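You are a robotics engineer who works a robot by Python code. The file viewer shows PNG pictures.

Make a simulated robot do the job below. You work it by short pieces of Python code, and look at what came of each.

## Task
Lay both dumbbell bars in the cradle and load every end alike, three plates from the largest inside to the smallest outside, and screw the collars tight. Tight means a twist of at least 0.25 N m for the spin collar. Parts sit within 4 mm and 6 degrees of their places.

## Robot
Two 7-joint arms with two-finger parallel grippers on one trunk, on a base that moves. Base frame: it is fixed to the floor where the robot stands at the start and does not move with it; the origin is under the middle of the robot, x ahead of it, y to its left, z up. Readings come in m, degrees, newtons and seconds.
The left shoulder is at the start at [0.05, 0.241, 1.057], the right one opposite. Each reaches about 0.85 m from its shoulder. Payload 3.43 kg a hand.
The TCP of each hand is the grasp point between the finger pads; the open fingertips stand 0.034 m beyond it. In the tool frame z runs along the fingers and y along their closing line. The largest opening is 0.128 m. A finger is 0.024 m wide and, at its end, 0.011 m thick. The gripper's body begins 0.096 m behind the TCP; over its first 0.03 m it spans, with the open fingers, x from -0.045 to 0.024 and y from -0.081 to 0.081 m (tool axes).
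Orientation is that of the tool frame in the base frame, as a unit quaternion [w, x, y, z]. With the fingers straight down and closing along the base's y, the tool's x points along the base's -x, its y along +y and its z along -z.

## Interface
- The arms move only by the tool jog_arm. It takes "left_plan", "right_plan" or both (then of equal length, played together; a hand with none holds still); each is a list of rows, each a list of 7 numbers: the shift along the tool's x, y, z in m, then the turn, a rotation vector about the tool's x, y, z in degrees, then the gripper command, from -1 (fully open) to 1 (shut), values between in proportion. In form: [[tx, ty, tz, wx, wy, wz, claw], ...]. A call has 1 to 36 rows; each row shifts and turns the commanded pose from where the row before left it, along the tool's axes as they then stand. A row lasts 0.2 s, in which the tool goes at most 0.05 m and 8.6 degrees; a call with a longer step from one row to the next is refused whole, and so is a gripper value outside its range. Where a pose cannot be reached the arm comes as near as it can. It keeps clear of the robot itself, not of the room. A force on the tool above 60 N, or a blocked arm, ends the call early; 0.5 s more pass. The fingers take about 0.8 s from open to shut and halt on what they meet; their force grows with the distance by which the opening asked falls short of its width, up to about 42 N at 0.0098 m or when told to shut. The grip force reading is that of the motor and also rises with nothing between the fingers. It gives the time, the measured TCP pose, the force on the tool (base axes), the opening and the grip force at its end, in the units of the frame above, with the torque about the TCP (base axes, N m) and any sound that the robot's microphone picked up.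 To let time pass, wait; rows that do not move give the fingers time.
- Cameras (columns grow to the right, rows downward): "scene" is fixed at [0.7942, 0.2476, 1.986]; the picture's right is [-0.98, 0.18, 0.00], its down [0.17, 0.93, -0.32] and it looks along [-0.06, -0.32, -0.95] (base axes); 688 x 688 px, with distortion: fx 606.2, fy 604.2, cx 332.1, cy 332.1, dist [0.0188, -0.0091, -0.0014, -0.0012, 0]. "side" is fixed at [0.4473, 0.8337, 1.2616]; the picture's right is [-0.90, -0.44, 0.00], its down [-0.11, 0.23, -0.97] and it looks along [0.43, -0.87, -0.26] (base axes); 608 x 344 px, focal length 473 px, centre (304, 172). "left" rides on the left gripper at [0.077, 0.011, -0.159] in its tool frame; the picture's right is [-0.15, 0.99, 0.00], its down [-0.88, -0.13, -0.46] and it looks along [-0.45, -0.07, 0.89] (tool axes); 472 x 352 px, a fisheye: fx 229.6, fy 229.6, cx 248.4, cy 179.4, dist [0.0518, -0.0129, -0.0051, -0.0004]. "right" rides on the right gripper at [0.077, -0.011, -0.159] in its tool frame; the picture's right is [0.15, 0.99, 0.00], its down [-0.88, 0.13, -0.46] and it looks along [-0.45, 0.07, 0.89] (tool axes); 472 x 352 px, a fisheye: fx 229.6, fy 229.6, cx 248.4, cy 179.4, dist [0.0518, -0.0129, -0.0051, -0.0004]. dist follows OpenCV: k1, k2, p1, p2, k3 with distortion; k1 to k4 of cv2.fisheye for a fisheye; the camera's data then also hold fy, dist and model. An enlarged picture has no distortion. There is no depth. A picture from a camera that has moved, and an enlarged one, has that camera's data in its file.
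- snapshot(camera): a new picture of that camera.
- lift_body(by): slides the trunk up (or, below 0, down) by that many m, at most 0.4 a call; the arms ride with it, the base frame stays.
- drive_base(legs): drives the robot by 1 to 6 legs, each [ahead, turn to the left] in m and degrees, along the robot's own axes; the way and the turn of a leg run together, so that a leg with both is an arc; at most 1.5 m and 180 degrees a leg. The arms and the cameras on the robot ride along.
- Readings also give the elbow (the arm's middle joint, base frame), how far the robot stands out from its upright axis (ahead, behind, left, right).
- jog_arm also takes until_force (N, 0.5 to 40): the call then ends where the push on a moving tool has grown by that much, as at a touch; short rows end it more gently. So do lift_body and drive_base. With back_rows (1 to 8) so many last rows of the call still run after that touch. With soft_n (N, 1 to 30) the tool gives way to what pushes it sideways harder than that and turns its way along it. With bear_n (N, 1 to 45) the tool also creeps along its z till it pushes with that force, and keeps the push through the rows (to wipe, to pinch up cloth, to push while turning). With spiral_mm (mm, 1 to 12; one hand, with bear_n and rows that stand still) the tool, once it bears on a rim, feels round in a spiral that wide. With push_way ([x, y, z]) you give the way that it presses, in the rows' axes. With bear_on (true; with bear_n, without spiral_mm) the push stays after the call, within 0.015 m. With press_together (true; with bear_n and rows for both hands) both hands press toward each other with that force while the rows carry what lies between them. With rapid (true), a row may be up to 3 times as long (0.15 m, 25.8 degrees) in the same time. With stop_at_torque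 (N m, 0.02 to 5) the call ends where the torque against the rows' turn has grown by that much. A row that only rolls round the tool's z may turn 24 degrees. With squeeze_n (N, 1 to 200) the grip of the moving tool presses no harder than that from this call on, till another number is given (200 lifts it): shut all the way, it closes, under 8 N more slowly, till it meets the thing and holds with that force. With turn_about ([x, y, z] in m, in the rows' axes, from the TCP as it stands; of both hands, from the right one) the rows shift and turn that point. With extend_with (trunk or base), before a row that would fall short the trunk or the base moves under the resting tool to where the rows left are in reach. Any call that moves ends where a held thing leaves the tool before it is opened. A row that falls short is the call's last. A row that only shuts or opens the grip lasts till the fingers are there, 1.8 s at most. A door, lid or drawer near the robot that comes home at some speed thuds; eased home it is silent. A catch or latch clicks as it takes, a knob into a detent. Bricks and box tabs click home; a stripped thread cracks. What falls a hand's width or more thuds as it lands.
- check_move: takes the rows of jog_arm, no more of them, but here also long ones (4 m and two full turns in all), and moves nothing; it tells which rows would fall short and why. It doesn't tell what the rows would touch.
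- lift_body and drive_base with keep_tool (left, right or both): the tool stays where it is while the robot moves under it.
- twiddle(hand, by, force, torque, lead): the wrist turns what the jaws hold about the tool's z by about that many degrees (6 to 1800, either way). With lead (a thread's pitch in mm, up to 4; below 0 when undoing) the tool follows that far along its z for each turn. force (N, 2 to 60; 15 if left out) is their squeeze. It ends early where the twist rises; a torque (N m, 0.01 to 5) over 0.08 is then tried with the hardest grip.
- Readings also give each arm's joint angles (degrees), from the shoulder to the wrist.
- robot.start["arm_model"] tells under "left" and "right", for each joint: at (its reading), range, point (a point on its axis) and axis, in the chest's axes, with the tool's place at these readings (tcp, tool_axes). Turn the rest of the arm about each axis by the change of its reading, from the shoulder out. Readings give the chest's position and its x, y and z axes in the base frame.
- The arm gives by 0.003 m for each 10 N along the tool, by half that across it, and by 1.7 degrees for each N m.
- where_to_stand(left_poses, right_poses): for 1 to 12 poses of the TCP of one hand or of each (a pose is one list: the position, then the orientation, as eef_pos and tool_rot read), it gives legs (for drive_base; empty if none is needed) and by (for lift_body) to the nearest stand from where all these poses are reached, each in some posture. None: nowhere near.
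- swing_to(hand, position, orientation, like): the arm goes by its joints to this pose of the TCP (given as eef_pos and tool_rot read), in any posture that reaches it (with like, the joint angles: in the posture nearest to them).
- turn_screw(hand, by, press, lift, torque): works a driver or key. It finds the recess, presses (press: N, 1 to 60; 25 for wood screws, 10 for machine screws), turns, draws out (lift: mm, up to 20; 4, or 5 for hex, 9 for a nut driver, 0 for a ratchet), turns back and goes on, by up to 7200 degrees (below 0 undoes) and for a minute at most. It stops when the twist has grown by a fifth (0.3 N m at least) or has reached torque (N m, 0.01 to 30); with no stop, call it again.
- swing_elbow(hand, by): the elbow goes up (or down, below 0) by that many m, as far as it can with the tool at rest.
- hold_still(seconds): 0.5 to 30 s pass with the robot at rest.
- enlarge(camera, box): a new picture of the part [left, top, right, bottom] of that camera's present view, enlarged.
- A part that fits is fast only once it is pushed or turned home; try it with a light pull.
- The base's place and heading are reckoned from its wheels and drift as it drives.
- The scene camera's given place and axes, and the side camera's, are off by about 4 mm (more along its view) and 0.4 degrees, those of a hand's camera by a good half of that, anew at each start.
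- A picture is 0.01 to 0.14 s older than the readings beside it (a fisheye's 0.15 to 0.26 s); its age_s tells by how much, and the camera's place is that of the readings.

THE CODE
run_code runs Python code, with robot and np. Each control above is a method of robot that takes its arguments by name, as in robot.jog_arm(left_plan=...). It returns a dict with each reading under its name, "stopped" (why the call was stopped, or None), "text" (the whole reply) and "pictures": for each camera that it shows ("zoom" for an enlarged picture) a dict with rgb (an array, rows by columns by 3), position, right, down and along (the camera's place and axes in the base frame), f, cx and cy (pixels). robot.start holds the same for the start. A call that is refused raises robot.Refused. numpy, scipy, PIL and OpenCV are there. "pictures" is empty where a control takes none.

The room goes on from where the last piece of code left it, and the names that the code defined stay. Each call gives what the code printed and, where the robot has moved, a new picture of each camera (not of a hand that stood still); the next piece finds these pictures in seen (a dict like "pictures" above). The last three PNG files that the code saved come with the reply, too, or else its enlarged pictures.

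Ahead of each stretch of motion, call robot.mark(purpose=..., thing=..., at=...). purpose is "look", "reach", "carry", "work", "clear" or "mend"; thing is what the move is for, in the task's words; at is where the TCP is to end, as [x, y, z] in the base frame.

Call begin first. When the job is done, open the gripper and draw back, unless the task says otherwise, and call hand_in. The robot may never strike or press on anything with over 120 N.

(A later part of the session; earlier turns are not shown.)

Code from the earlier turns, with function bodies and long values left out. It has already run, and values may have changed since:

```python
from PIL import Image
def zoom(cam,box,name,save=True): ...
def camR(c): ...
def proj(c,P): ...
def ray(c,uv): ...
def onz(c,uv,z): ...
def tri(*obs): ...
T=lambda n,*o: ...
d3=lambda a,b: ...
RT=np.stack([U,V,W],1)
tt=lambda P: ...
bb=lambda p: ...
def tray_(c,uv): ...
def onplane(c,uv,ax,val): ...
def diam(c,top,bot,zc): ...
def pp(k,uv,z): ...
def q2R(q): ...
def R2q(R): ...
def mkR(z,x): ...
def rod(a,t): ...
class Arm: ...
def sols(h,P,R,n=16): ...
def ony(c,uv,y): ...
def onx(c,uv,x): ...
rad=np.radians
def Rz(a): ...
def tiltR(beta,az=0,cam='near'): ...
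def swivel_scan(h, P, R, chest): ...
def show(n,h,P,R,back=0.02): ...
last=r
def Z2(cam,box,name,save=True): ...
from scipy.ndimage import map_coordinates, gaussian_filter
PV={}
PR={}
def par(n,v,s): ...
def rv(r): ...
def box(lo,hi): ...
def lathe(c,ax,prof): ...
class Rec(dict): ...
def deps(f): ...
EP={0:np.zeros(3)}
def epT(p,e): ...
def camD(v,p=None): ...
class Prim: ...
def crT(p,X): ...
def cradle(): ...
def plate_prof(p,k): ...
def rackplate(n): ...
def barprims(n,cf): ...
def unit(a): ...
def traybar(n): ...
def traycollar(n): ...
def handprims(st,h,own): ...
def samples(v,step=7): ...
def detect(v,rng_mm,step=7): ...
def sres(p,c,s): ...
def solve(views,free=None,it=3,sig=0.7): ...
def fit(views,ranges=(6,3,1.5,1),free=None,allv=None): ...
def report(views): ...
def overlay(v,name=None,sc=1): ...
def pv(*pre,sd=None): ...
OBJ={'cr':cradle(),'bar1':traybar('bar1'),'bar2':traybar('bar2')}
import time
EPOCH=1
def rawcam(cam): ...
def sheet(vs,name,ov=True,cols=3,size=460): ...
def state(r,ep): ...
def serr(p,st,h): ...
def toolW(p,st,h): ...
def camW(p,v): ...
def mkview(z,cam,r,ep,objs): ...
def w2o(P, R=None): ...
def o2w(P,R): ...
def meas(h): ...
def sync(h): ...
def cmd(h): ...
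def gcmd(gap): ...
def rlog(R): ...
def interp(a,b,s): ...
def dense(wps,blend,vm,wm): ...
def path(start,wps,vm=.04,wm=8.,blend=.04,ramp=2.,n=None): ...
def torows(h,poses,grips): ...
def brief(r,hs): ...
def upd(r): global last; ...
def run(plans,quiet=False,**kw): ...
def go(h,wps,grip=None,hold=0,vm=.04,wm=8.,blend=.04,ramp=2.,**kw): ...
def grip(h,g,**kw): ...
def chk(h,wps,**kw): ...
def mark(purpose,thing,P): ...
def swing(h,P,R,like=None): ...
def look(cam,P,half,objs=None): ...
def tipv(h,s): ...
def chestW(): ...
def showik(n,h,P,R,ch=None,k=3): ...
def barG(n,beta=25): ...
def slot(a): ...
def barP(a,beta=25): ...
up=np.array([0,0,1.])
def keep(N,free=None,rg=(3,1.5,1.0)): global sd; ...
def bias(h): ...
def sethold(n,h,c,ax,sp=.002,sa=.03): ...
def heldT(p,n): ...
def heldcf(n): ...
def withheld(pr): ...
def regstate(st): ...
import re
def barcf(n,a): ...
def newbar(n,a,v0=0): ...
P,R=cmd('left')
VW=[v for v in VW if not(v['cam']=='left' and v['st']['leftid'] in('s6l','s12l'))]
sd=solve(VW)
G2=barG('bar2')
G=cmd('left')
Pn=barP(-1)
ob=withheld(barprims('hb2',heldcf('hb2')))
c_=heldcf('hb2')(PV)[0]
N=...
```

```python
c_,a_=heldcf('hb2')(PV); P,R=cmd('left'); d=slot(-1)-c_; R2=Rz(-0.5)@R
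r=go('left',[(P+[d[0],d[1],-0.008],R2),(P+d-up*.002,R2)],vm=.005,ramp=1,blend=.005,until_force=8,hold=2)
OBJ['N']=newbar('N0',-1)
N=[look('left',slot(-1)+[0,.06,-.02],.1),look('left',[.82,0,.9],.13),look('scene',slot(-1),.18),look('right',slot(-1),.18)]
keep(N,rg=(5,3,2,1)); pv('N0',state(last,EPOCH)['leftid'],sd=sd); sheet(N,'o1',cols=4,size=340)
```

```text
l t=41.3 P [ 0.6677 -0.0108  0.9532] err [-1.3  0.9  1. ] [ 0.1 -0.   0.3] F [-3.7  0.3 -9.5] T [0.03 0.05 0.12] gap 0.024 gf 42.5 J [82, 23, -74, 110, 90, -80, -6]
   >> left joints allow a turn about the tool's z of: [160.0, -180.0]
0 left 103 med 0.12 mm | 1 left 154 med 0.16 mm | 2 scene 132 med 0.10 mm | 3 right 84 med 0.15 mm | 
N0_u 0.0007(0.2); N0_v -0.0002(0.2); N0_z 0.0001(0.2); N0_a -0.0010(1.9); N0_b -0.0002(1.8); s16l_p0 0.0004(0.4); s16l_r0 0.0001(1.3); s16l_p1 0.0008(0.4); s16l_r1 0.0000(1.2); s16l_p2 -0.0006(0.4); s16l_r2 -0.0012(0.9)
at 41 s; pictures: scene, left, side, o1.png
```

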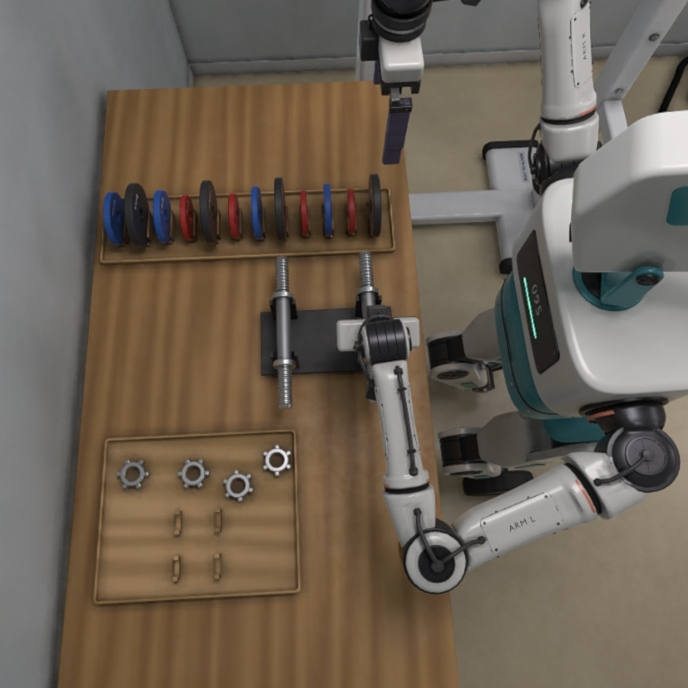

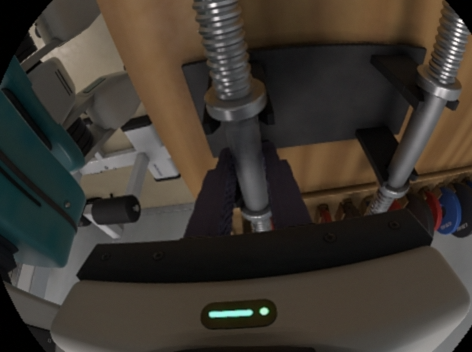

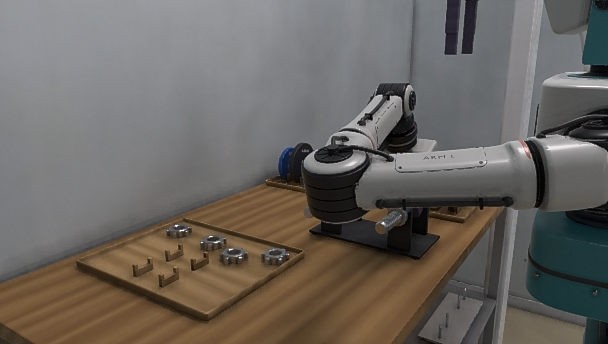

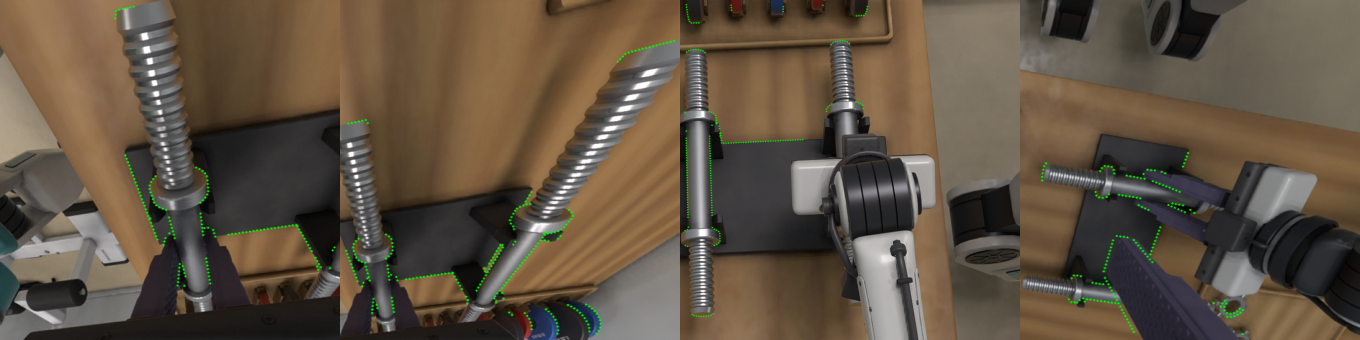

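```python
P,R=cmd('left'); park=(np.array([.58,.30,1.08]),tiltR(25,-65))
mark('clear','second dumbbell bar',park[0])
r=run({'left':([(P+[-.0007,0,-.001],R)]*4,gcmd(.05))},quiet=True)
r=go('left',[(P-R[:,2]*.10,R),park],blend=.05,hold=1)
def chAt(psi,dz=0):
    cp,cR=chestW(); return (cp+up*dz,Rz(psi))
def rollR(R,ax,g): return rod(np.array(ax,float),rad(g))@R
ch=chAt(25); print(ch[0])
def sk(n,P,R,back=.02,ch=ch,h='right'): showik(n,h,np.array(P)-R[:,2]*back,R,ch,k=2)
sk('K1',[.639,-.281,.917],tiltR(0)); sk('K11',[1.114,-.281,.917],tiltR(24)); sk('B12',[1.161,-.281,.907],tiltR(36))
for u_ in(.6675,.827):
    sk('Lend -90',[u_,.145,.935],tiltR(0,-90)); sk('Lend +90',[u_,.145,.935],tiltR(0,90)); sk('Rend',[u_,-.185,.935],tiltR(0,90));sk('Rend in',[u_,-.10,.935],tiltR(0,90))
    for g in(-50,50): sk('Rcol %d'%g,[u_,-.15,.935],rollR(tiltR(65,90),[0,1,0],g))
sk('c4',[.848,.209,.865],tiltR(25,0)); sk('c3',[.918,.25,.865],tiltR(25,7))
```

```text
l t=45.3 P [0.5805 0.2991 1.0811] err [ 0.5 -0.9  1.1] [-0.  -0.1 -0.2] F [ 0.6 -0.5 -0.3] T [ 0.02  0.01 -0.03] gap 0.0504 gf 0.1 J [85, 87, -46, 131, 124, -94, -14]
   >> left joints allow a turn about the tool's z of: [160.0, -180.0]
[0.2857 0.0211 1.1319]
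K1 right dist 0.235
     m 2 [ 69. 124. -66. 142. 102. -85.  45.] [ 0.41 -0.48  1.2 ]
     m 2 [  69.  124.  -66.  142.  -78.   85. -135.] [ 0.41 -0.48  1.19]
K11 right dist 0.587
     m 38 [ 83.  54. -66.  40.  70. -74.  10.] [ 0.71 -0.31  1.11]
     m 38 [ 85.  17.  73.  40. -61. -77. -30.] [ 0.74 -0.15  1.11]
B12 right dist 0.587
     m 38 [ 76.  19.  61.  40. -39. -68. -29.] [ 0.74 -0.16  1.07]
     m 38 [ 72.  51. -47.  40.  56. -63.   8.] [ 0.71 -0.3   1.08]
Lend -90 right dist 0.402
     m 35 [ 111.   22. -103.  105.  -72.   80.   15.] [ 0.72 -0.15  1.23]
     m 10 [  97.   23.  -87.  105.   97.  -94. -162.] [ 0.74 -0.15  1.17]
Lend +90 right dist 0.402
     m 34 [ 110.   22. -102.  105.  107.  -81.   15.] [ 0.73 -0.15  1.23]
     m 10 [  98.   23.  -88.  105.  -82.   93. -162.] [ 0.74 -0.15  1.17]
Rend right dist 0.242
     m 3 [ 48.  98. -35. 141. 104. -94. -19.] [ 0.55 -0.46  1.17]
     m 3 [ 82.  95. -68. 141. -78.  99. 162.] [ 0.56 -0.46  1.14]
Rend in right dist 0.254
     m 6 [ 116.   73. -103.  138.  103.  -92.   -1.] [ 0.64 -0.4   1.17]
     m 6 [-24. 118.  31. 138. 111. -74.  -6.] [ 0.62 -0.39  1.27]
Rcol -50 right dist 0.286
     m 12 [ 20. 125. -89. 132.  41.  55. -41.] [ 0.49 -0.44  1.29]
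     m 12 [   3.  126.  -80.  132. -130.  -63.  131.] [ 0.54 -0.42  1.3 ]
Rcol 50 right dist 0.399
     m 38 [ 29. 107. -69. 106.  -3.  76. 104.] [ 0.53 -0.46  1.2 ]
     m 22 [-44.  58.  42. 106. -39.  91. 143.] [ 0.46 -0.46  1.01]
Lend -90 right dist 0.512
     m 13 [ 119.   15. -127.   74.  126.  -73.  159.] [ 0.71 -0.12  1.27]
Lend +90 right dist 0.512
     m 13 [ 119.   15. -128.   74.  -53.   73.  159.] [ 0.71 -0.12  1.27]
Rend right dist 0.399
     m 32 [-26. 115.  22. 106. 110. -78. -41.] [ 0.62 -0.4   1.25]
     m 29 [-23. 118.  16. 106. -67.  74. 138.] [ 0.62 -0.39  1.26]
Rend in right dist 0.406
     m 25 [ 114.   64. -109.  104.  101.  -90.  -26.] [ 0.68 -0.36  1.19]
     m 21 [-41. 126.  37. 104. 113. -74. -31.] [ 0.66 -0.34  1.26]
Rcol -50 right dist 0.394
     m 37 [ 42. 107. -79. 107.  20.  45.  -1.] [ 0.52 -0.47  1.19]
     m 37 [ -20.   39.   43.  107.  111.  -74. -115.] [ 0.46 -0.39  0.91]
Rcol 50 right dist 0.535
     m 22 [ 64.  79. -83.  65. -15.  93. 123.] [ 0.63 -0.42  1.1 ]
     m 16 [ 23.  69. -19.  65. 143. -99. -44.] [ 0.61 -0.41  1.03]
c4 right dist 0.494
     m 34 [  94.   12. -103.   80.   71.  -81.   96.] [ 0.73 -0.09  1.15]
     m 5 [  45.  -15.  -23.   80.  -14. -110.   46.] [ 0.6  -0.    0.94]
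c3 right dist 0.561
     m 27 [ 86.   4. -90.  54.  64. -79.  71.] [ 0.72 -0.05  1.11]
     m 27 [  90.    4.  -99.   54. -109.   75. -107.] [ 0.72 -0.05  1.13]
at 45 s; pictures: scene, left, side
```

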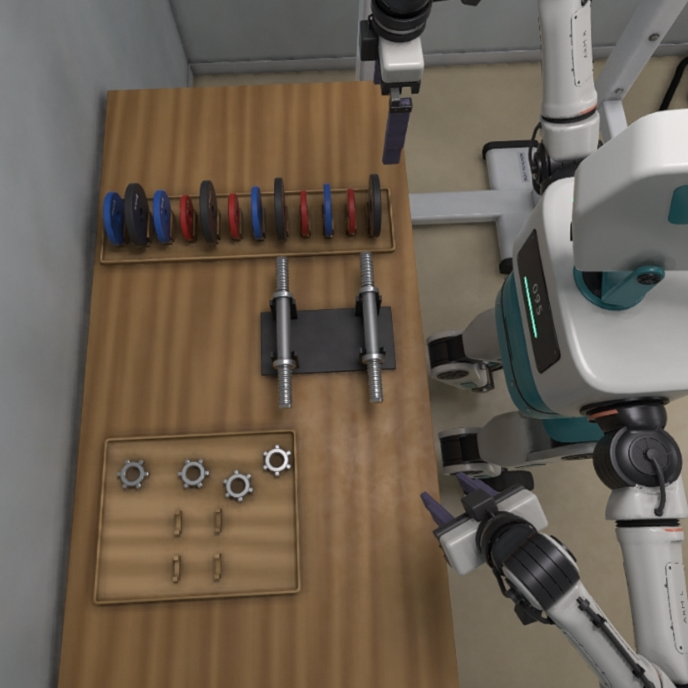

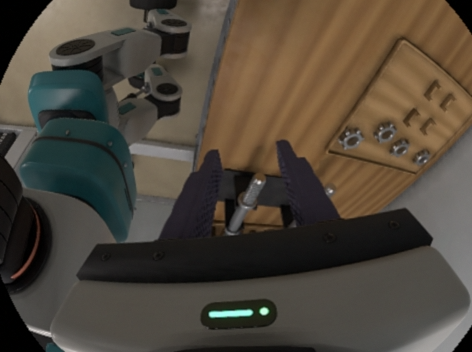

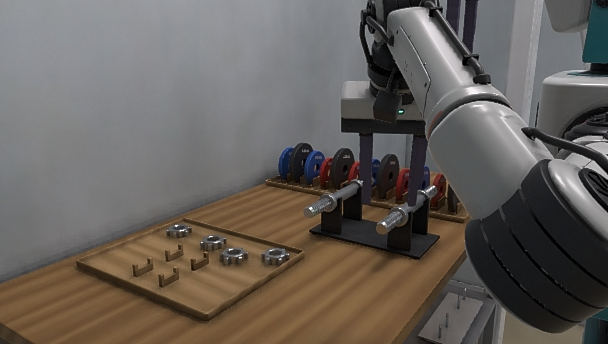

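```python
OBJ['N']=newbar('N1',-1,PV['N0_v'])
N=[look('scene',slot(-1),.17),look('scene',slot(1),.17),look('side',slot(1),.16),look('left',[.9,.23,.88],.1),look('right',[.75,-.02,.9],.2)]
keep(N,rg=(4,2,1)); pv('N1','F1',sd=sd)
mark('reach','large plate',[.83,-.281,.935])
r=robot.drive_base(legs=[[0,23]]); upd(r); print(r['text'])
```

```text
0 scene 215 med 0.10 mm | 1 scene 233 med 0.09 mm | 2 side 206 med 0.12 mm | 3 left 182 med 0.37 mm | 4 right 129 med 0.17 mm | 
F1_u -0.0007(0.1); F1_v 0.0024(0.1); F1_z 0.0001(0.1); F1_a 0.0010(1.0); F1_b -0.0010(1.3); N1_u -0.0008(0.1); N1_v -0.0000(0.1); N1_z 0.0000(0.2); N1_a 0.0004(1.5); N1_b -0.0006(1.7)
time_s: 47.0
left_eef_pos: [0.4921, 0.3318, 1.0804]
left_tool_rot: [0.198, 0.407, 0.887, -0.088]
left_ft_force: [1.0, 0.5, -0.3]
left_ft_torque: [0.04, 0.05, 0.01]
left_finger_gap: 0.0504
left_gripper_force: 0.0
left_joint angles: [85.0, 87.4, -46.0, 130.8, 124.1, -94.3, -14.0]
left_elbow: [0.2025, 0.5364, 1.1457]
right_eef_pos: [0.7024, -0.1568, 1.2763]
right_tool_rot: [0.0, -0.147, 0.989, 0.0]
right_ft_force: [-0.4, -0.1, -0.1]
right_ft_torque: [0.02, 0.02, 0.0]
right_finger_gap: 0.1281
right_gripper_force: 0.1
right_joint angles: [-13.5, 146.3, 47.8, 80.8, 144.8, -111.6, 34.0]
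right_elbow: [0.5205, -0.3614, 1.3872]
trunk travel left (down, up): [-0.303, 0.098]
robot x, y, heading: [0.2822, -0.0144, 17.0]
stands out: [0.405, 0.28, 0.614, 0.476]
chest position: [0.2851, -0.0155, 1.1319]
chest axes: [[0.9563, 0.2924, 0.0], [-0.2924, 0.9563, 0.0002], [0.0001, -0.0002, 1.0]]
stops so far: 1
at 47 s; pictures: scene, right, left, side, 131_zoom.png, 132_zoom.png, 133_zoom.png
```

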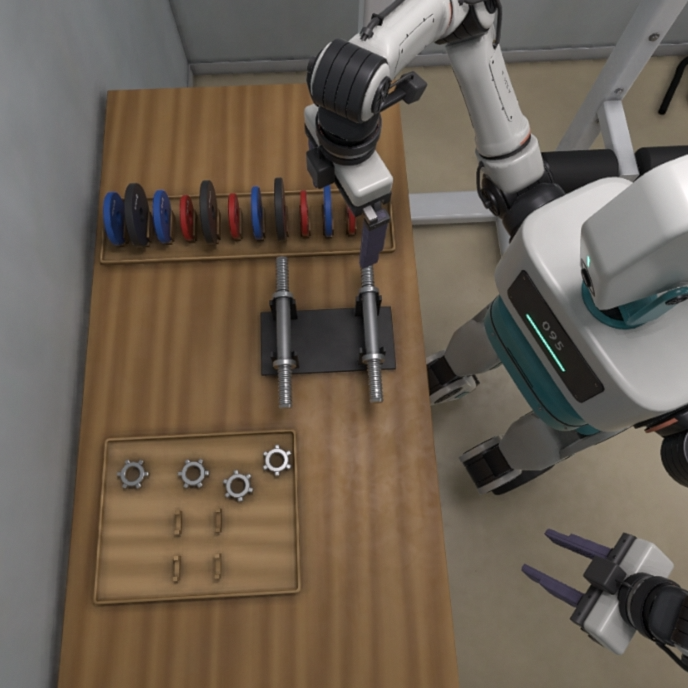

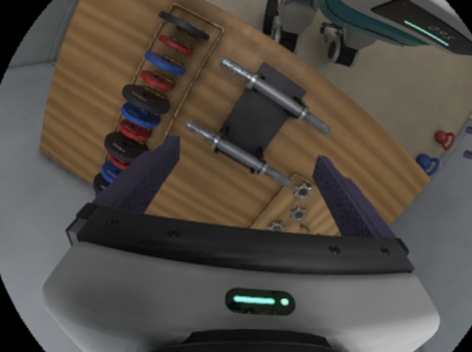

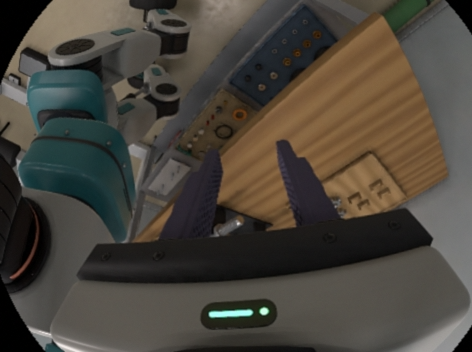

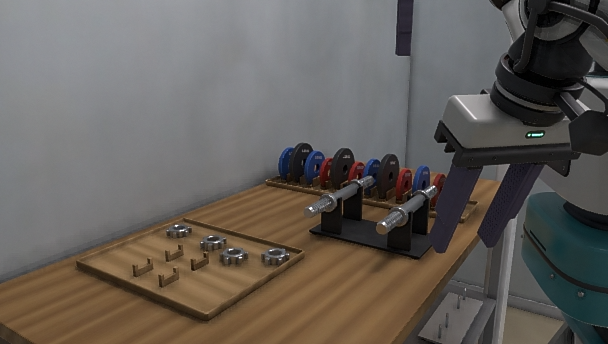

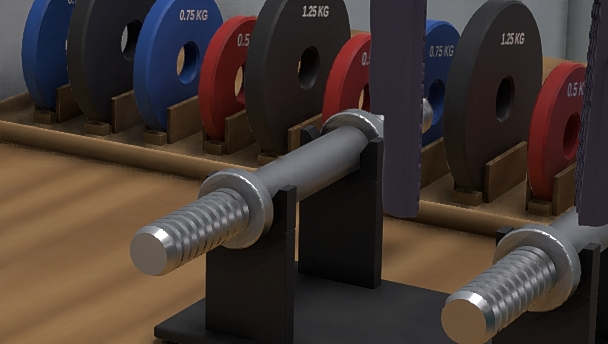

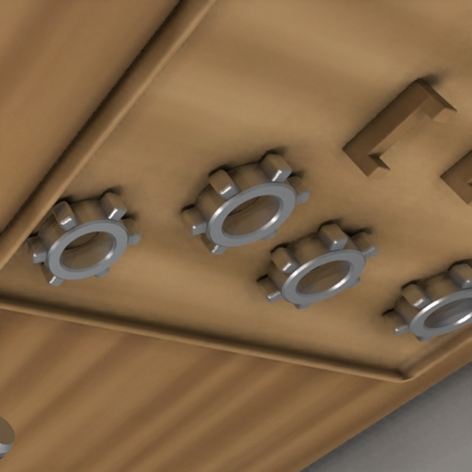

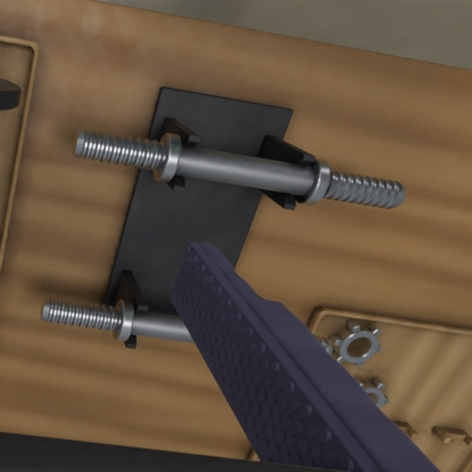

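```python
def newepoch():
    global EPOCH
    e=EPOCH+1; x,y,_=last['robot x, y, heading']; EP[e]=tt([x,y,0])
    par('e%d_u'%e,PV['e%d_u'%EPOCH],.006);par('e%d_v'%e,PV['e%d_v'%EPOCH],.006);par('e%d_y'%e,PV['e%d_y'%EPOCH],.015); EPOCH=e
    for h in('left','right'): sync(h)
newepoch()
N=[look('right',[.75,-.02,.9],.19),look('right',[.72,-.28,.92],.13),look('right',[.95,-.28,.92],.13),look('right',[.9,.23,.87],.1),look('left',[1.0,.23,.87],.12),look('scene',tipv('right',1),.06),look('scene',tipv('left',0),.07),look('side',tipv('left',0),.08),look('side',tipv('right',1),.08)]
for g_ in(12,7,4):
    for v in N: detect(v,g_)
    solve(N,lambda n:n.startswith('e2'),sig=g_*.4)
keep(N,rg=(3,2,1)); pv('e2','right','K5','K8','rk',state(last,EPOCH)['rightid'],sd=sd); sheet(N,'o1',cols=5,size=270)
def plateC(n): return np.array([PV[n+'_u'],PV[n+'_v'],PV['rk_z']+PV['r'+n[0]]])
showik('K5 pre','right',plateC('K5')+up*.12,tiltR(0))
```

```text
0 right 208 med 0.26 mm | 1 right 165 med 0.23 mm | 2 right 218 med 0.20 mm | 3 right 95 med 0.24 mm | 5 scene 177 med 0.13 mm | 6 scene 105 med 0.15 mm | 7 side 157 med 0.13 mm | 8 side 39 med 0.30 mm | 
right_p0 0.0000(0.2); right_r0 -0.0021(1.0); right_p1 0.0024(0.2); right_r1 -0.0045(1.0); right_p2 -0.0051(0.4); right_r2 0.0037(0.9); rk_z 0.8561(0.5); K5_u 0.8282(0.8); K5_v -0.2775(0.9); K5_a -0.0047(2.1); K5_b 0.0007(2.4); K8_u 0.9685(0.8); K8_v -0.2775(1.0); K8_a -0.0012(2.5); K8_b -0.0052(3.3); e2_u 0.0025(0.9); e2_v -0.0019(1.0); e2_y 0.0019(1.9); s21r_p0 -0.0006(0.7); s21r_r0 -0.0018(0.9); s21r_p1 0.0006(0.7); s21r_r1 0.0007(1.0); s21r_p2 0.0005(0.3); s21r_r2 0.0012(1.4)
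K5 pre right dist 0.432
     m 28 [  1. 118.   1.  98. 118. -87.  32.] [ 0.56 -0.42  1.28]
     m 25 [   0.  115.    4.   98.  -65.   90. -147.] [ 0.57 -0.43  1.26]
     m 17 [139.  -6. 117.  98.  41.  71. 134.] [ 0.62 -0.08  1.36]
at 47 s; pictures: o1.png
```

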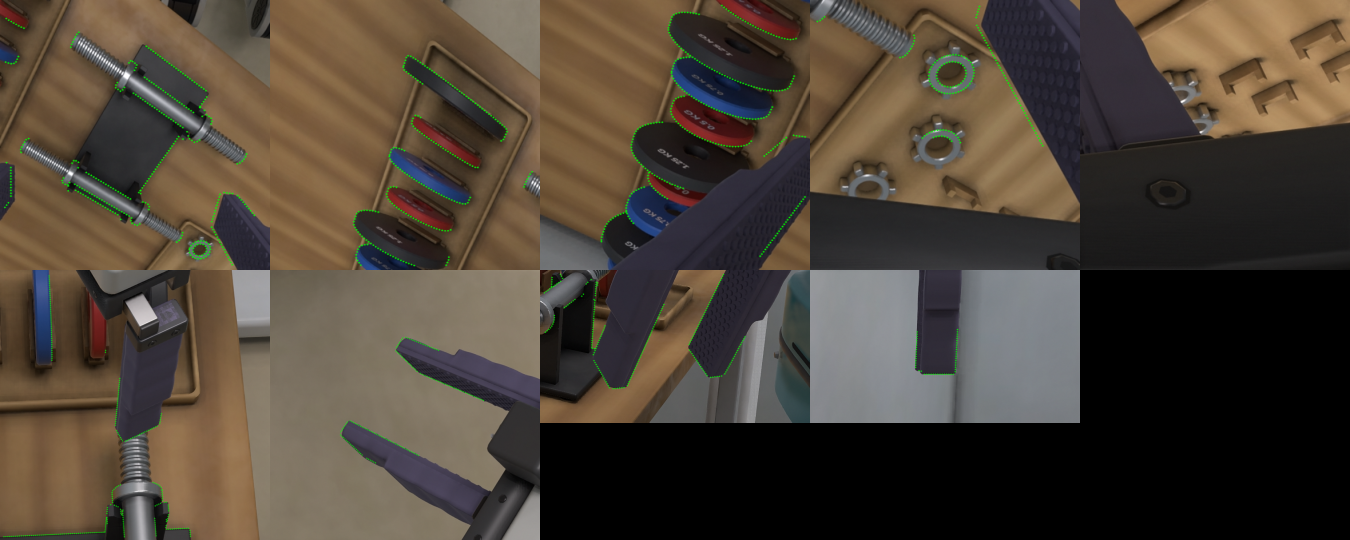

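```python
seen_=set()
for v in VW:
    n=v['cam']
    if n in('left','right'):
        k=v['st'][n+'id']
        if k in seen_: continue
        seen_.add(k); t,R=v['st'][n][:2]; cp=tt(v['position']); cR=RT.T@camR(v).T
        print(k,'cam',cp,'tcp',t,'rel',(R.T@(cp-t)*1e3).round(1),'err',np.round([PV[k+'_p%d'%i]*1e3 for i in range(3)],1), (R.T@cR)[:,2],(R.T@cR)[:,0])
Image.new('RGB',(8,8)).save('z.png')
```

```text
s2l cam [0.6444 0.0879 1.4345] tcp [0.7225 0.078  1.2757] rel [  77.8   11.1 -158.8] err [-0.2  0.2 -0.1] [-0.4505 -0.0664  0.8903] [-0.1474  0.9891 -0.0008]
s3r cam [ 0.57   -0.242   1.4355] tcp [ 0.6474 -0.2276  1.2761] rel [  77.6  -13.1 -159.4] err [ 0.1  0.3 -0. ] [-0.4505  0.0666  0.8903] [ 0.1453  0.9894 -0.0006]
s4l cam [0.7888 0.318  1.1285] tcp [0.9241 0.3076 1.0176] rel [  75.8    9.5 -157.7] err [-0.3 -0.8 -0.1] [-0.4518 -0.0652  0.8897] [-0.1458  0.9894 -0.0016]
s10l cam [0.8357 0.1252 1.0623] tcp [ 0.824  -0.0116  0.9515] rel [  77.3   12.3 -158.1] err [ 0.2 -0.3  0. ] [-0.4527 -0.0665  0.8891] [-0.1474  0.9891 -0.0012]
s14l cam [0.6763 0.1242 1.0962] tcp [ 0.6661 -0.0126  0.983 ] rel [  77.4   10.6 -159.8] err [-0.5  1.4 -1.3] [-0.4518 -0.0681  0.8896] [-0.1465  0.9893  0.0014]
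s15r cam [ 0.5701 -0.241   1.4366] tcp [ 0.6478 -0.2288  1.2763] rel [  78.   -10.6 -160.3] err [ 1.  -0.6 -0.5] [-0.451   0.0663  0.89  ] [ 0.1449  0.9895 -0.0002]
s16l cam [0.6781 0.1252 1.0662] tcp [ 0.6664 -0.0104  0.9532] rel [  75.5   11.3 -159.6] err [ 0.3  1.  -0.7] [-0.4514 -0.0656  0.89  ] [-0.146   0.9892 -0.0011]
s17r cam [ 0.5697 -0.241   1.4365] tcp [ 0.6475 -0.2288  1.2762] rel [  78.1  -10.6 -160.3] err [ 0.2 -0.1  0. ] [-0.4513  0.0658  0.8899] [0.1445 0.9895 0.0002]
s18l cam [0.5323 0.4284 1.1944] tcp [0.5796 0.2996 1.0811] rel [  76.    11.1 -160.6] err [-0.4 -0.4 -0.6] [-0.4501 -0.0647  0.8907] [-0.1456  0.9893 -0.0017]
s19r cam [ 0.5706 -0.2404  1.4358] tcp [ 0.6472 -0.2287  1.2763] rel [  76.8  -10.4 -159.5] err [-0.5 -0.7  0.2] [-0.4515  0.0672  0.8898] [ 0.1462  0.9893 -0.0006]
s21r cam [ 0.6515 -0.1064  1.435 ] tcp [ 0.7168 -0.0644  1.2763] rel [  76.8  -11.3 -158.7] err [-0.6  0.6  0.5] [-0.4513  0.0692  0.8897] [ 0.1468  0.9891 -0.0024]
s20l cam [0.3498 0.4913 1.1935] tcp [0.4449 0.3928 1.0804] rel [  75.9   10.6 -160.2] err [ 0.6 -0.6  1.1] [-0.4509 -0.0668  0.8901] [-0.1479  0.9891 -0.0008]
at 47 s; pictures: z.png
```

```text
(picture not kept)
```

```python
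src3=r'''
def _mount(s):
    al=unit([-0.4512,-s*0.0665,0.8899]); rt=np.array([-s*0.146,0.9893,0]); rt=unit(rt-al*(rt@al)); return np.array([0.077,s*0.011,-0.159]),np.stack([rt,np.cross(al,rt),al],1)
HC={'left':_mount(1),'right':_mount(-1)}
def camW(p,v):
    n=v['cam']; dp=np.array([p[n+'_p%d'%i] for i in range(3)]); dr=rv([p[n+'_r%d'%i] for i in range(3)])
    if n in('left','right'):
        t,R=toolW(p,v['st'],n); return t+R@(HC[n][0]+dp),R@HC[n][1]@dr
    return RT.T@np.array(v['position'])+dp,RT.T@camR(v).T@dr
def fuse(v):
    n=v['cam']
    if n not in('left','right'): return
    k=v['st'][n+'id']; t,R=v['st'][n][:2]; M=RT.T@camR(v).T@HC[n][1].T; a,_,b=np.linalg.svd(M); M=a@b
    dr=rlog(M@R.T)/2; dp=(tt(v['position'])-rv(dr)@R@HC[n][0]-t)/2
    if PR[k+'_p0'][1]!=.00055:
        for i in range(3): par(k+'_p%d'%i,dp[i],.00055); par(k+'_r%d'%i,dr[i],rad(.07))
def mkview(z,cam,r,ep,objs):
    v=dict(z); v['cam']=cam; v['st']=state(r,ep); regstate(v['st']); fuse(v)
    v['prims']=[q for o in objs for q in o]+handprims(v['st'],'left',cam=='left')+handprims(v['st'],'right',cam=='right')
    v['im']=gaussian_filter(np.sqrt(z['rgb'].astype(np.float32)),(1.0,1.0,0)); return v
def true(h):
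    st=state(last,EPOCH); regstate(st); return toolW(PV,st,h)
'''
open('vis2.py','w').write(src3); exec(src3)
VW=[v for v in VW if not(v['st']['ep']==2)]
for v in VW: fuse(v)
t0=time.time(); sd=fit(VW,(2,1.2,1.)); report(VW); print(time.time()-t0)
pv('scene','side','left','right','e1','cr_','zf','rk','tb','c_z','f_','rK','rB','rR','t','bar_','sh','F1','N1',sd=sd)
showik('K5 pre','right',plateC('K5')+up*.12,tiltR(0))
def plateG(n,beta=0,s=.016,o=0.):
    """TCP for a rim grip: contact s from the tip, o along tool x"""
    R=tiltR(beta,0); return plateC(n)-R@np.array([o,0,0.034-s]),R
G=plateG('K5'); Lf=slot(1)+[0,.16,.018]
chk('right',[(G[0]+up*.09,G[1]),G,(G[0]+up*.13,G[1]),(Lf+up*.1,tiltR(0,90)),(Lf,tiltR(0,90))])
```

```text
0 scene 174 med 0.07 mm | 1 scene 397 med 0.25 mm | 2 scene 224 med 0.08 mm | 3 scene 287 med 0.09 mm | 4 scene 315 med 0.09 mm | 5 scene 35 med 0.22 mm | 6 scene 43 med 0.25 mm | 7 side 215 med 0.29 mm | 8 side 307 med 0.15 mm | 9 side 249 med 0.13 mm | 10 side 311 med 0.13 mm | 11 side 50 med 0.18 mm | 12 left 130 med 0.16 mm | 13 left 181 med 0.18 mm | 14 left 176 med 0.13 mm | 15 left 251 med 0.16 mm | 16 left 125 med 0.15 mm | 17 right 120 med 0.13 mm | 18 right 202 med 0.18 mm | 19 right 143 med 0.18 mm | 20 right 115 med 0.12 mm | 21 right 148 med 0.16 mm | 22 side 110 med 0.20 mm | 24 scene 32 med 0.10 mm | 26 left 259 med 0.29 mm | 27 left 211 med 0.21 mm | 28 scene 128 med 0.07 mm | 29 side 99 med 0.18 mm | 30 scene 85 med 0.16 mm | 31 side 123 med 0.10 mm | 32 side 58 med 0.09 mm | 33 scene 68 med 0.14 mm | 35 left 131 med 0.19 mm | 36 left 113 med 0.11 mm | 37 scene 188 med 0.07 mm | 39 left 115 med 0.13 mm | 40 left 122 med 0.17 mm | 41 scene 149 med 0.10 mm | 43 right 105 med 0.20 mm | 44 left 108 med 0.11 mm | 45 left 159 med 0.17 mm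 | 46 scene 126 med 0.08 mm | 47 right 97 med 0.20 mm | 48 scene 207 med 0.11 mm | 49 scene 223 med 0.08 mm | 50 side 198 med 0.11 mm | 51 left 183 med 0.37 mm | 52 right 143 med 0.15 mm | 
76.33555150032043
scene_p0 0.0024(1.0); scene_r0 -0.0032(0.7); scene_p1 -0.0044(1.0); scene_r1 0.0032(0.8); scene_p2 -0.0039(0.8); scene_r2 -0.0007(1.3); side_p0 -0.0010(1.3); side_r0 0.0001(0.5); side_p1 -0.0020(1.0); side_r1 0.0020(1.3); side_p2 0.0005(0.6); side_r2 0.0034(0.5); left_p0 -0.0011(0.2); left_r0 -0.0028(0.8); left_p1 -0.0006(0.2); left_r1 0.0011(0.8); left_p2 0.0002(0.3); left_r2 0.0032(0.7); right_p0 -0.0004(0.2); right_r0 -0.0027(1.1); right_p1 0.0010(0.2); right_r1 -0.0010(0.9); right_p2 -0.0037(0.5); right_r2 0.0044(0.9); e1_u 0.0006(0.7); e1_v -0.0019(0.8); e1_y 0.0031(1.5); cr_u 0.7466(0.6); cr_v -0.0191(0.8); cr_y 0.0023(1.4); zf 0.9230(0.4); rK 0.0618(0.1); rB 0.0521(0.1); rR 0.0445(0.1); tK 0.0148(0.2); tB 0.0129(0.2); tR 0.0118(0.2); rk_z 0.8561(0.5); sh_i 0.0595(0.1); sh_o 0.0699(0.1); sh_r 0.0198(0.1); bar_r 0.0124(0.0); bar_l 0.1443(0.1); tb_z 0.8837(0.5); c_z 0.8739(0.4); f_w 0.0114(0.1); f_g 0.0005(0.1); f_t 0.0108(0.1); f_z 0.0337(0.3); F1_u -0.0006(0.1); F1_v 0.0023(0.1); F1_z 0.0001(0.1); F1_a 0.0006(1.0); F1_b -0.0006(1.3); N1_u -0.0007(0.1); N1_v -0.0000(0.1); N1_z 0.0000(0.2); N1_a -0.0001(1.5); N1_b -0.0007(1.7)
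K5 pre right dist 0.433
     m 27 [  0. 118.   1.  97. 117. -88.  32.] [ 0.56 -0.42  1.28]
     m 25 [  -0.  115.    4.   97.  -65.   90. -147.] [ 0.57 -0.42  1.26]
     m 17 [139.  -6. 118.  97.  41.  70. 134.] [ 0.62 -0.08  1.36]
28 right hand would fall short: row 23, 24, 25 (row 23: joint 1, 2 at its end (1 is at the shoulder); short by 0.007 m and 1.0 degrees; another posture of the arm reaches the last pose; with extend_with the robot looks for a place from which the rows are in reach)
at 47 s; pictures: scene, side
```

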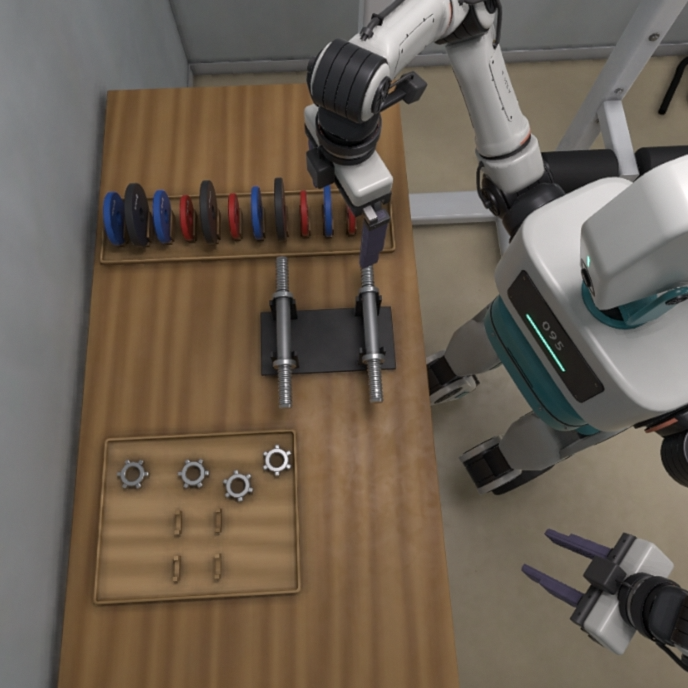

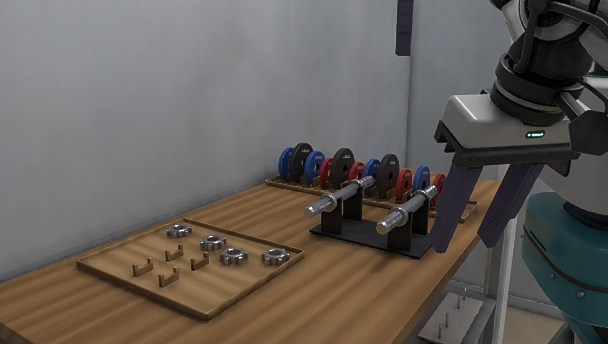

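```python
src4=r'''
ACC=[]
def linear(views,ix,sig):
    n_=len(ix); H=np.zeros((n_,n_)); g=np.zeros(n_)
    for v in views:
        c=camD(v); cd=[n for n in deps(lambda p:camW(p,v)) if n in ix]; cs={}
        for n in cd: p=dict(PV); p[n]+=1e-5; cs[n]=camD(v,p)
        p=dict(PV)
        for s in v['S']:
            r0=sres(PV,c,s); qd=deps(s['q'].f); dn=list(set(cd)|{n for n in qd if n in ix})
            if not dn: continue
            X=s['q'].f(PV); P0=X[s['a']]*(1-s['f'][:,None])+X[s['b']]*s['f'][:,None]; J=[]
            for n in dn:
                if n in qd: p[n]+=1e-5; r1=sres(p,cs.get(n,c),s); p[n]=PV[n]
                else: r1=((proj(cs[n],P0)-s['e'])*s['n']).sum(1)
                J.append((r1-r0)/1e-5)
            J=np.array(J).T; sg=np.hypot(sig,0.0003*v['f']/s['z']); w=s['q'].w/sg**2/(1+(r0/sg/1.5)**2)/max(1,len(r0)/8)
            I=[ix[n] for n in dn]; H[np.ix_(I,I)]+=J.T@(J*w[:,None]); g[I]+=J.T@(w*r0)
    return H,g
def freeze(views):
    names=[n for n in PV if PR[n][1]>0]; ix={n:i for i,n in enumerate(names)}; H,g=linear(views,ix,.7); k=np.nonzero(np.diag(H)>0)[0]
    ACC.append(([names[i] for i in k],H[np.ix_(k,k)],g[k],np.array([PV[names[i]] for i in k])))
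def solve(views,free=None,it=3,sig=0.7):
    names=[n for n in PV if PR[n][1]>0]; ix={n:i for i,n in enumerate(names)}; fr=np.array([free is None or bool(free(n)) for n in names])
    for _ in range(it):
        H,g=linear(views,ix,sig)
        H+=np.diag([1/PR[n][1]**2 for n in names]); g+=np.array([(PV[n]-PR[n][0])/PR[n][1]**2 for n in names])
        for nm,H0,g0,x0 in ACC:
            I=[ix[n] for n in nm]; H[np.ix_(I,I)]+=H0; g[I]+=g0+H0@(np.array([PV[n] for n in nm])-x0)
        Hf=H[np.ix_(fr,fr)]; d=np.linalg.solve(Hf,-g[fr]); nf=[n for n,f in zip(names,fr) if f]
        for n,x in zip(nf,d): PV[n]+=x
    C=np.linalg.inv(Hf); return dict(zip(nf,np.sqrt(np.diag(C))))
def keep(N,rg=(4,2.5,1.5,1.0),fz=True,rep=True):
    global sd
    for g_ in rg:
        for v in N: detect(v,g_)
        sd=solve(N,None,it=2,sig=max(.7,g_*.4))
    if fz: freeze(N)
    if rep: report(N)
'''
open('vis3.py','w').write(src4); exec(src4)
freeze(VW); VWold=VW; VW=[]
G=plateG('K5'); mark('reach','large plate',G[0])
r=swing('right',G[0]+up*.15,G[1],like=[118,50,-112,98,108,-88,60])
r=go('right',[(G[0]+up*.05,G[1])],vm=.03,hold=2)
N=[look('right',plateC('K5'),.1),look('right',[.72,-.28,.92],.09),look('right',[.75,-.08,.92],.12),look('right',tipv('right',1),.035),look('right',tipv('right',-1),.035),look('scene',tipv('right',1),.1),look('side',tipv('right',0),.12)]
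keep(N,rg=(6,4,2.5,1.5,1)); pv('e2','right','K5','rk',state(last,EPOCH)['rightid'],sd=sd); sheet(N,'o1',cols=4,size=340)
P,R=true('right'); print(P,R.T@(plateC('K5')-P),R[:,0])
```

```text
r t=52.7 P [ 0.8286 -0.2763  1.0856] err [ 1.   0.6 -0.4] [-0.1 -0.1  0.2] F [-1.   0.3 -0.1] T [ 0.02 -0.04 -0.03] gap 0.1281 gf 0.0 J [146, 79, -120, 93, 102, -115, 38]
r t=54.4 P [ 0.8287 -0.277   0.9851] err [ 1.1 -0.1 -0.9] [-0.1 -0.1  0.2] F [-0.4  0.2 -0.3] T [-0.01  0.01 -0.04] gap 0.1281 gf 0.0 J [137, 86, -123, 101, 96, -104, 39]
   >> right joints allow a turn about the tool's z of: [130.0, -210.0]
0 right 180 med 0.18 mm | 1 right 157 med 0.13 mm | 2 right 268 med 0.27 mm | 3 right 148 med 0.16 mm | 4 right 119 med 0.17 mm | 5 scene 228 med 0.10 mm | 6 side 271 med 0.16 mm | 
right_p0 -0.0003(0.2); right_r0 -0.0016(0.9); right_p1 0.0010(0.2); right_r1 -0.0014(0.8); right_p2 -0.0045(0.4); right_r2 0.0045(0.8); rk_z 0.8561(0.4); K5_u 0.8277(0.7); K5_v -0.2767(0.8); K5_a -0.0028(1.9); K5_b -0.0018(2.2); e2_u 0.0005(1.0); e2_v -0.0004(1.2); e2_y -0.0007(2.0); s23r_p0 0.0001(0.5); s23r_r0 -0.0005(0.9); s23r_p1 -0.0004(0.5); s23r_r1 0.0028(1.0); s23r_p2 0.0001(0.3); s23r_r2 -0.0012(1.2)
[ 0.8279 -0.2778  0.9852] [0.0002 0.0013 0.0673] [-1.     -0.      0.0006]
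at 54 s; pictures: scene, right, side, o1.png
```

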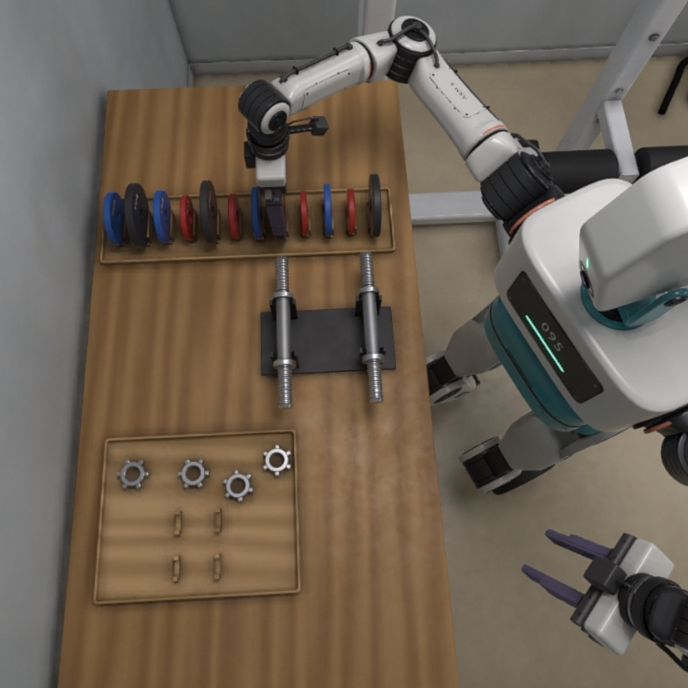

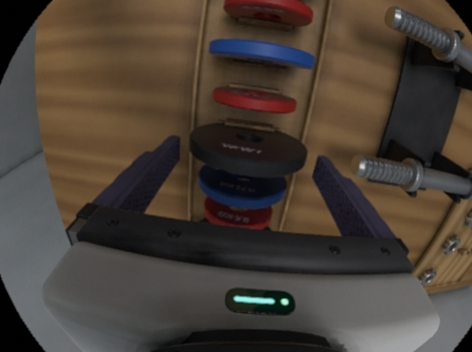

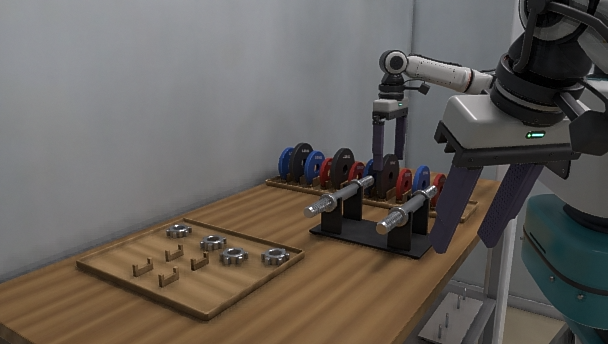

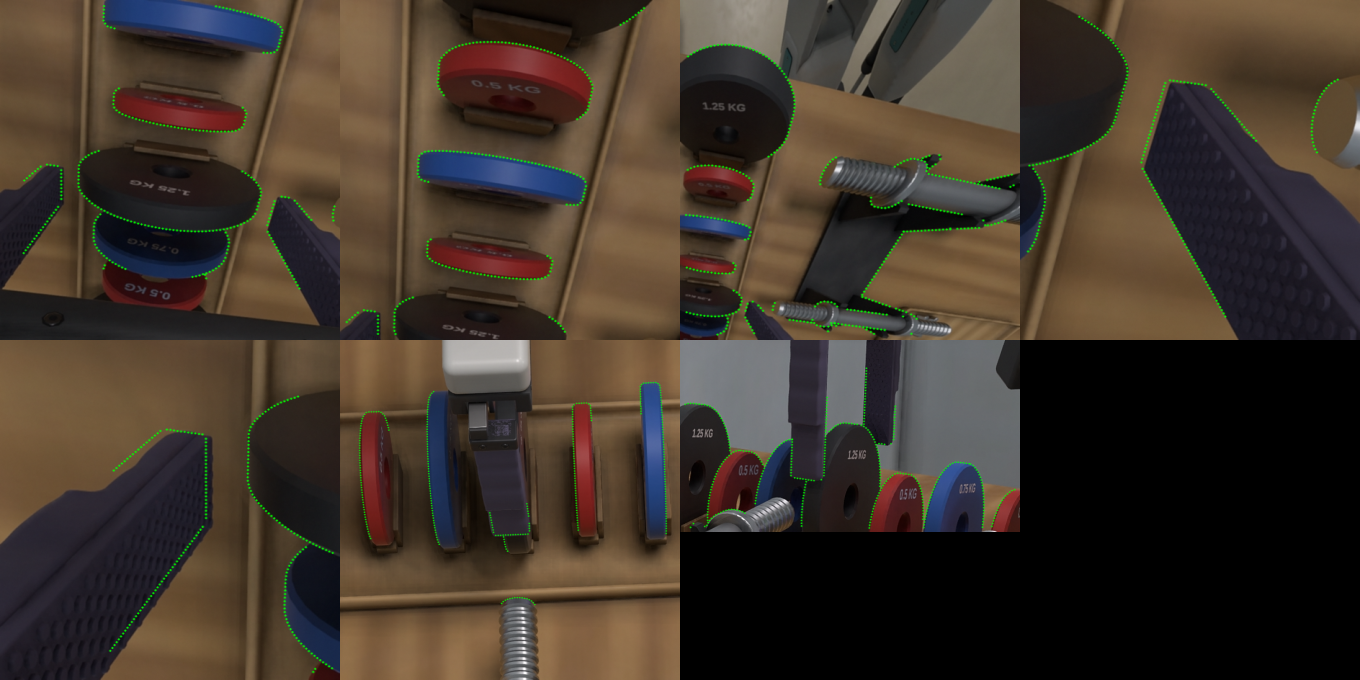

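```python
ACC.clear(); N5=N
for i,(a,b) in enumerate(zip((0.0014,0,-0.0056),(-0.0047,-0.0036,0.0025))): PV['right_p%d'%i]=a; PV['right_r%d'%i]=b
PV['f_g']=.0009;PV['f_w']=.0118
ALL=VWold+N5; RV=[v for v in ALL if v['cam']=='right']
for g_ in(4,2.5):
    for v in RV: detect(v,g_)
    solve(RV,lambda n:re.match(r's\d+r|e2',n),it=2,sig=g_*.4)
for g_ in(3,2,1.2,1.):
    for v in ALL: detect(v,g_)
    sd=solve(ALL,None,it=2,sig=max(.7,g_*.4))
report(RV); pv('scene','side','left','right','e1','e2','cr_','zf','rk','f_','rK','K5',state(last,EPOCH)['rightid'],sd=sd)
sheet([N5[0],N5[3],N5[4],N5[2],VWold[20],VWold[21],VWold[15],VWold[16]],'o1',cols=4,size=340)
P,R=true('right'); print(P,R.T@(plateC('K5')-P),R[:,0])
```

```text
0 right 124 med 0.13 mm | 1 right 224 med 0.14 mm | 2 right 146 med 0.13 mm | 3 right 116 med 0.10 mm | 4 right 167 med 0.11 mm | 5 right 105 med 0.30 mm | 6 right 101 med 0.22 mm | 7 right 150 med 0.17 mm | 8 right 215 med 0.16 mm | 9 right 166 med 0.12 mm | 10 right 265 med 0.24 mm | 11 right 150 med 0.14 mm | 12 right 141 med 0.11 mm | 
scene_p0 0.0033(1.1); scene_r0 -0.0033(0.7); scene_p1 -0.0039(1.0); scene_r1 0.0032(0.8); scene_p2 -0.0018(0.8); scene_r2 0.0000(1.3); side_p0 -0.0005(1.4); side_r0 0.0002(0.5); side_p1 -0.0002(0.9); side_r1 0.0025(1.3); side_p2 0.0008(0.6); side_r2 0.0035(0.5); left_p0 -0.0011(0.2); left_r0 -0.0027(0.8); left_p1 -0.0006(0.2); left_r1 0.0012(0.8); left_p2 0.0000(0.3); left_r2 0.0030(0.7); right_p0 0.0009(0.2); right_r0 -0.0031(0.9); right_p1 -0.0001(0.2); right_r1 -0.0018(0.8); right_p2 -0.0052(0.4); right_r2 0.0043(0.8); e1_u 0.0015(0.7); e1_v -0.0012(0.8); e1_y 0.0025(1.5); cr_u 0.7474(0.6); cr_v -0.0192(0.8); cr_y 0.0014(1.4); zf 0.9228(0.4); rK 0.0620(0.1); rk_z 0.8557(0.4); f_w 0.0116(0.1); f_g 0.0006(0.1); f_t 0.0107(0.1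); f_z 0.0338(0.3); K5_u 0.8283(0.7); K5_v -0.2776(0.8); K5_a -0.0036(1.9); K5_b -0.0021(2.3); e2_u 0.0021(1.0); e2_v 0.0005(1.2); e2_y -0.0019(2.0); s23r_p0 0.0001(0.5); s23r_r0 0.0002(0.8); s23r_p1 -0.0004(0.5); s23r_r1 0.0019(1.0); s23r_p2 -0.0003(0.3); s23r_r2 -0.0013(1.2)
[ 0.8291 -0.2776  0.9848] [0.0008 0.0001 0.0672] [-1.      0.0013 -0.0002]
at 54 s; pictures: o1.png
```

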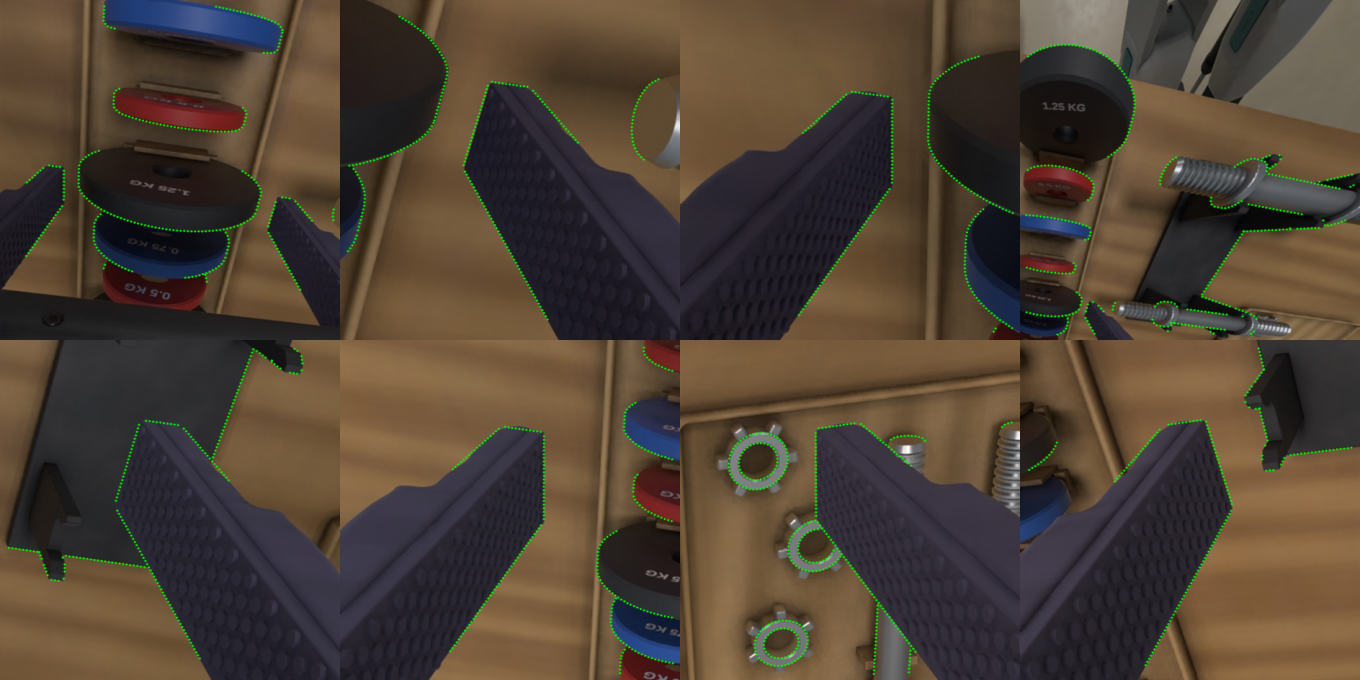

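```python
freeze(ALL)
def to(h,Pt,Rt_):
    """commanded pose that brings the true pose to the target, by the present offset"""
    c=cmd(h); t=true(h); return np.array(Pt)+(c[0]-t[0]), Rt_
G=plateG('K5')
r=go('right',[to('right',*G)],vm=.012,ramp=1.5,until_force=6)
if not r['stopped']:
    r=grip('right',1.)
    Lf=slot(1)+[0,.168,.018]; P,R=cmd('right')
    chk('right',[(P+up*.125,R),(Lf+up*.1,tiltR(0,90)),(Lf,tiltR(0,90))],blend=[.05,.02])
```

```text
r t=57.0 P [ 0.8279 -0.2767  0.9363] err [ 0.8  0.5 -0.5] [-0.1 -0.1  0. ] F [0.2 0.3 0.2] T [ 0.   -0.01 -0.03] gap 0.1281 gf 0.1 J [132, 89, -125, 103, 92, -97, 39]
   >> right joints allow a turn about the tool's z of: [130.0, -210.0]
r t=57.8 P [ 0.8269 -0.277   0.9373] err [-0.1  0.1  0.5] [-0.1 -0.1  0. ] F [ 0.1 -0.7 -0.6] T [ 0.01  0.01 -0.05] gap 0.1224 gf 42.0 J [132, 89, -124, 103, 92, -97, 39]
   >> right joints allow a turn about the tool's z of: [130.0, -210.0]
19 every row is in reach
at 58 s; pictures: scene, right, side
```

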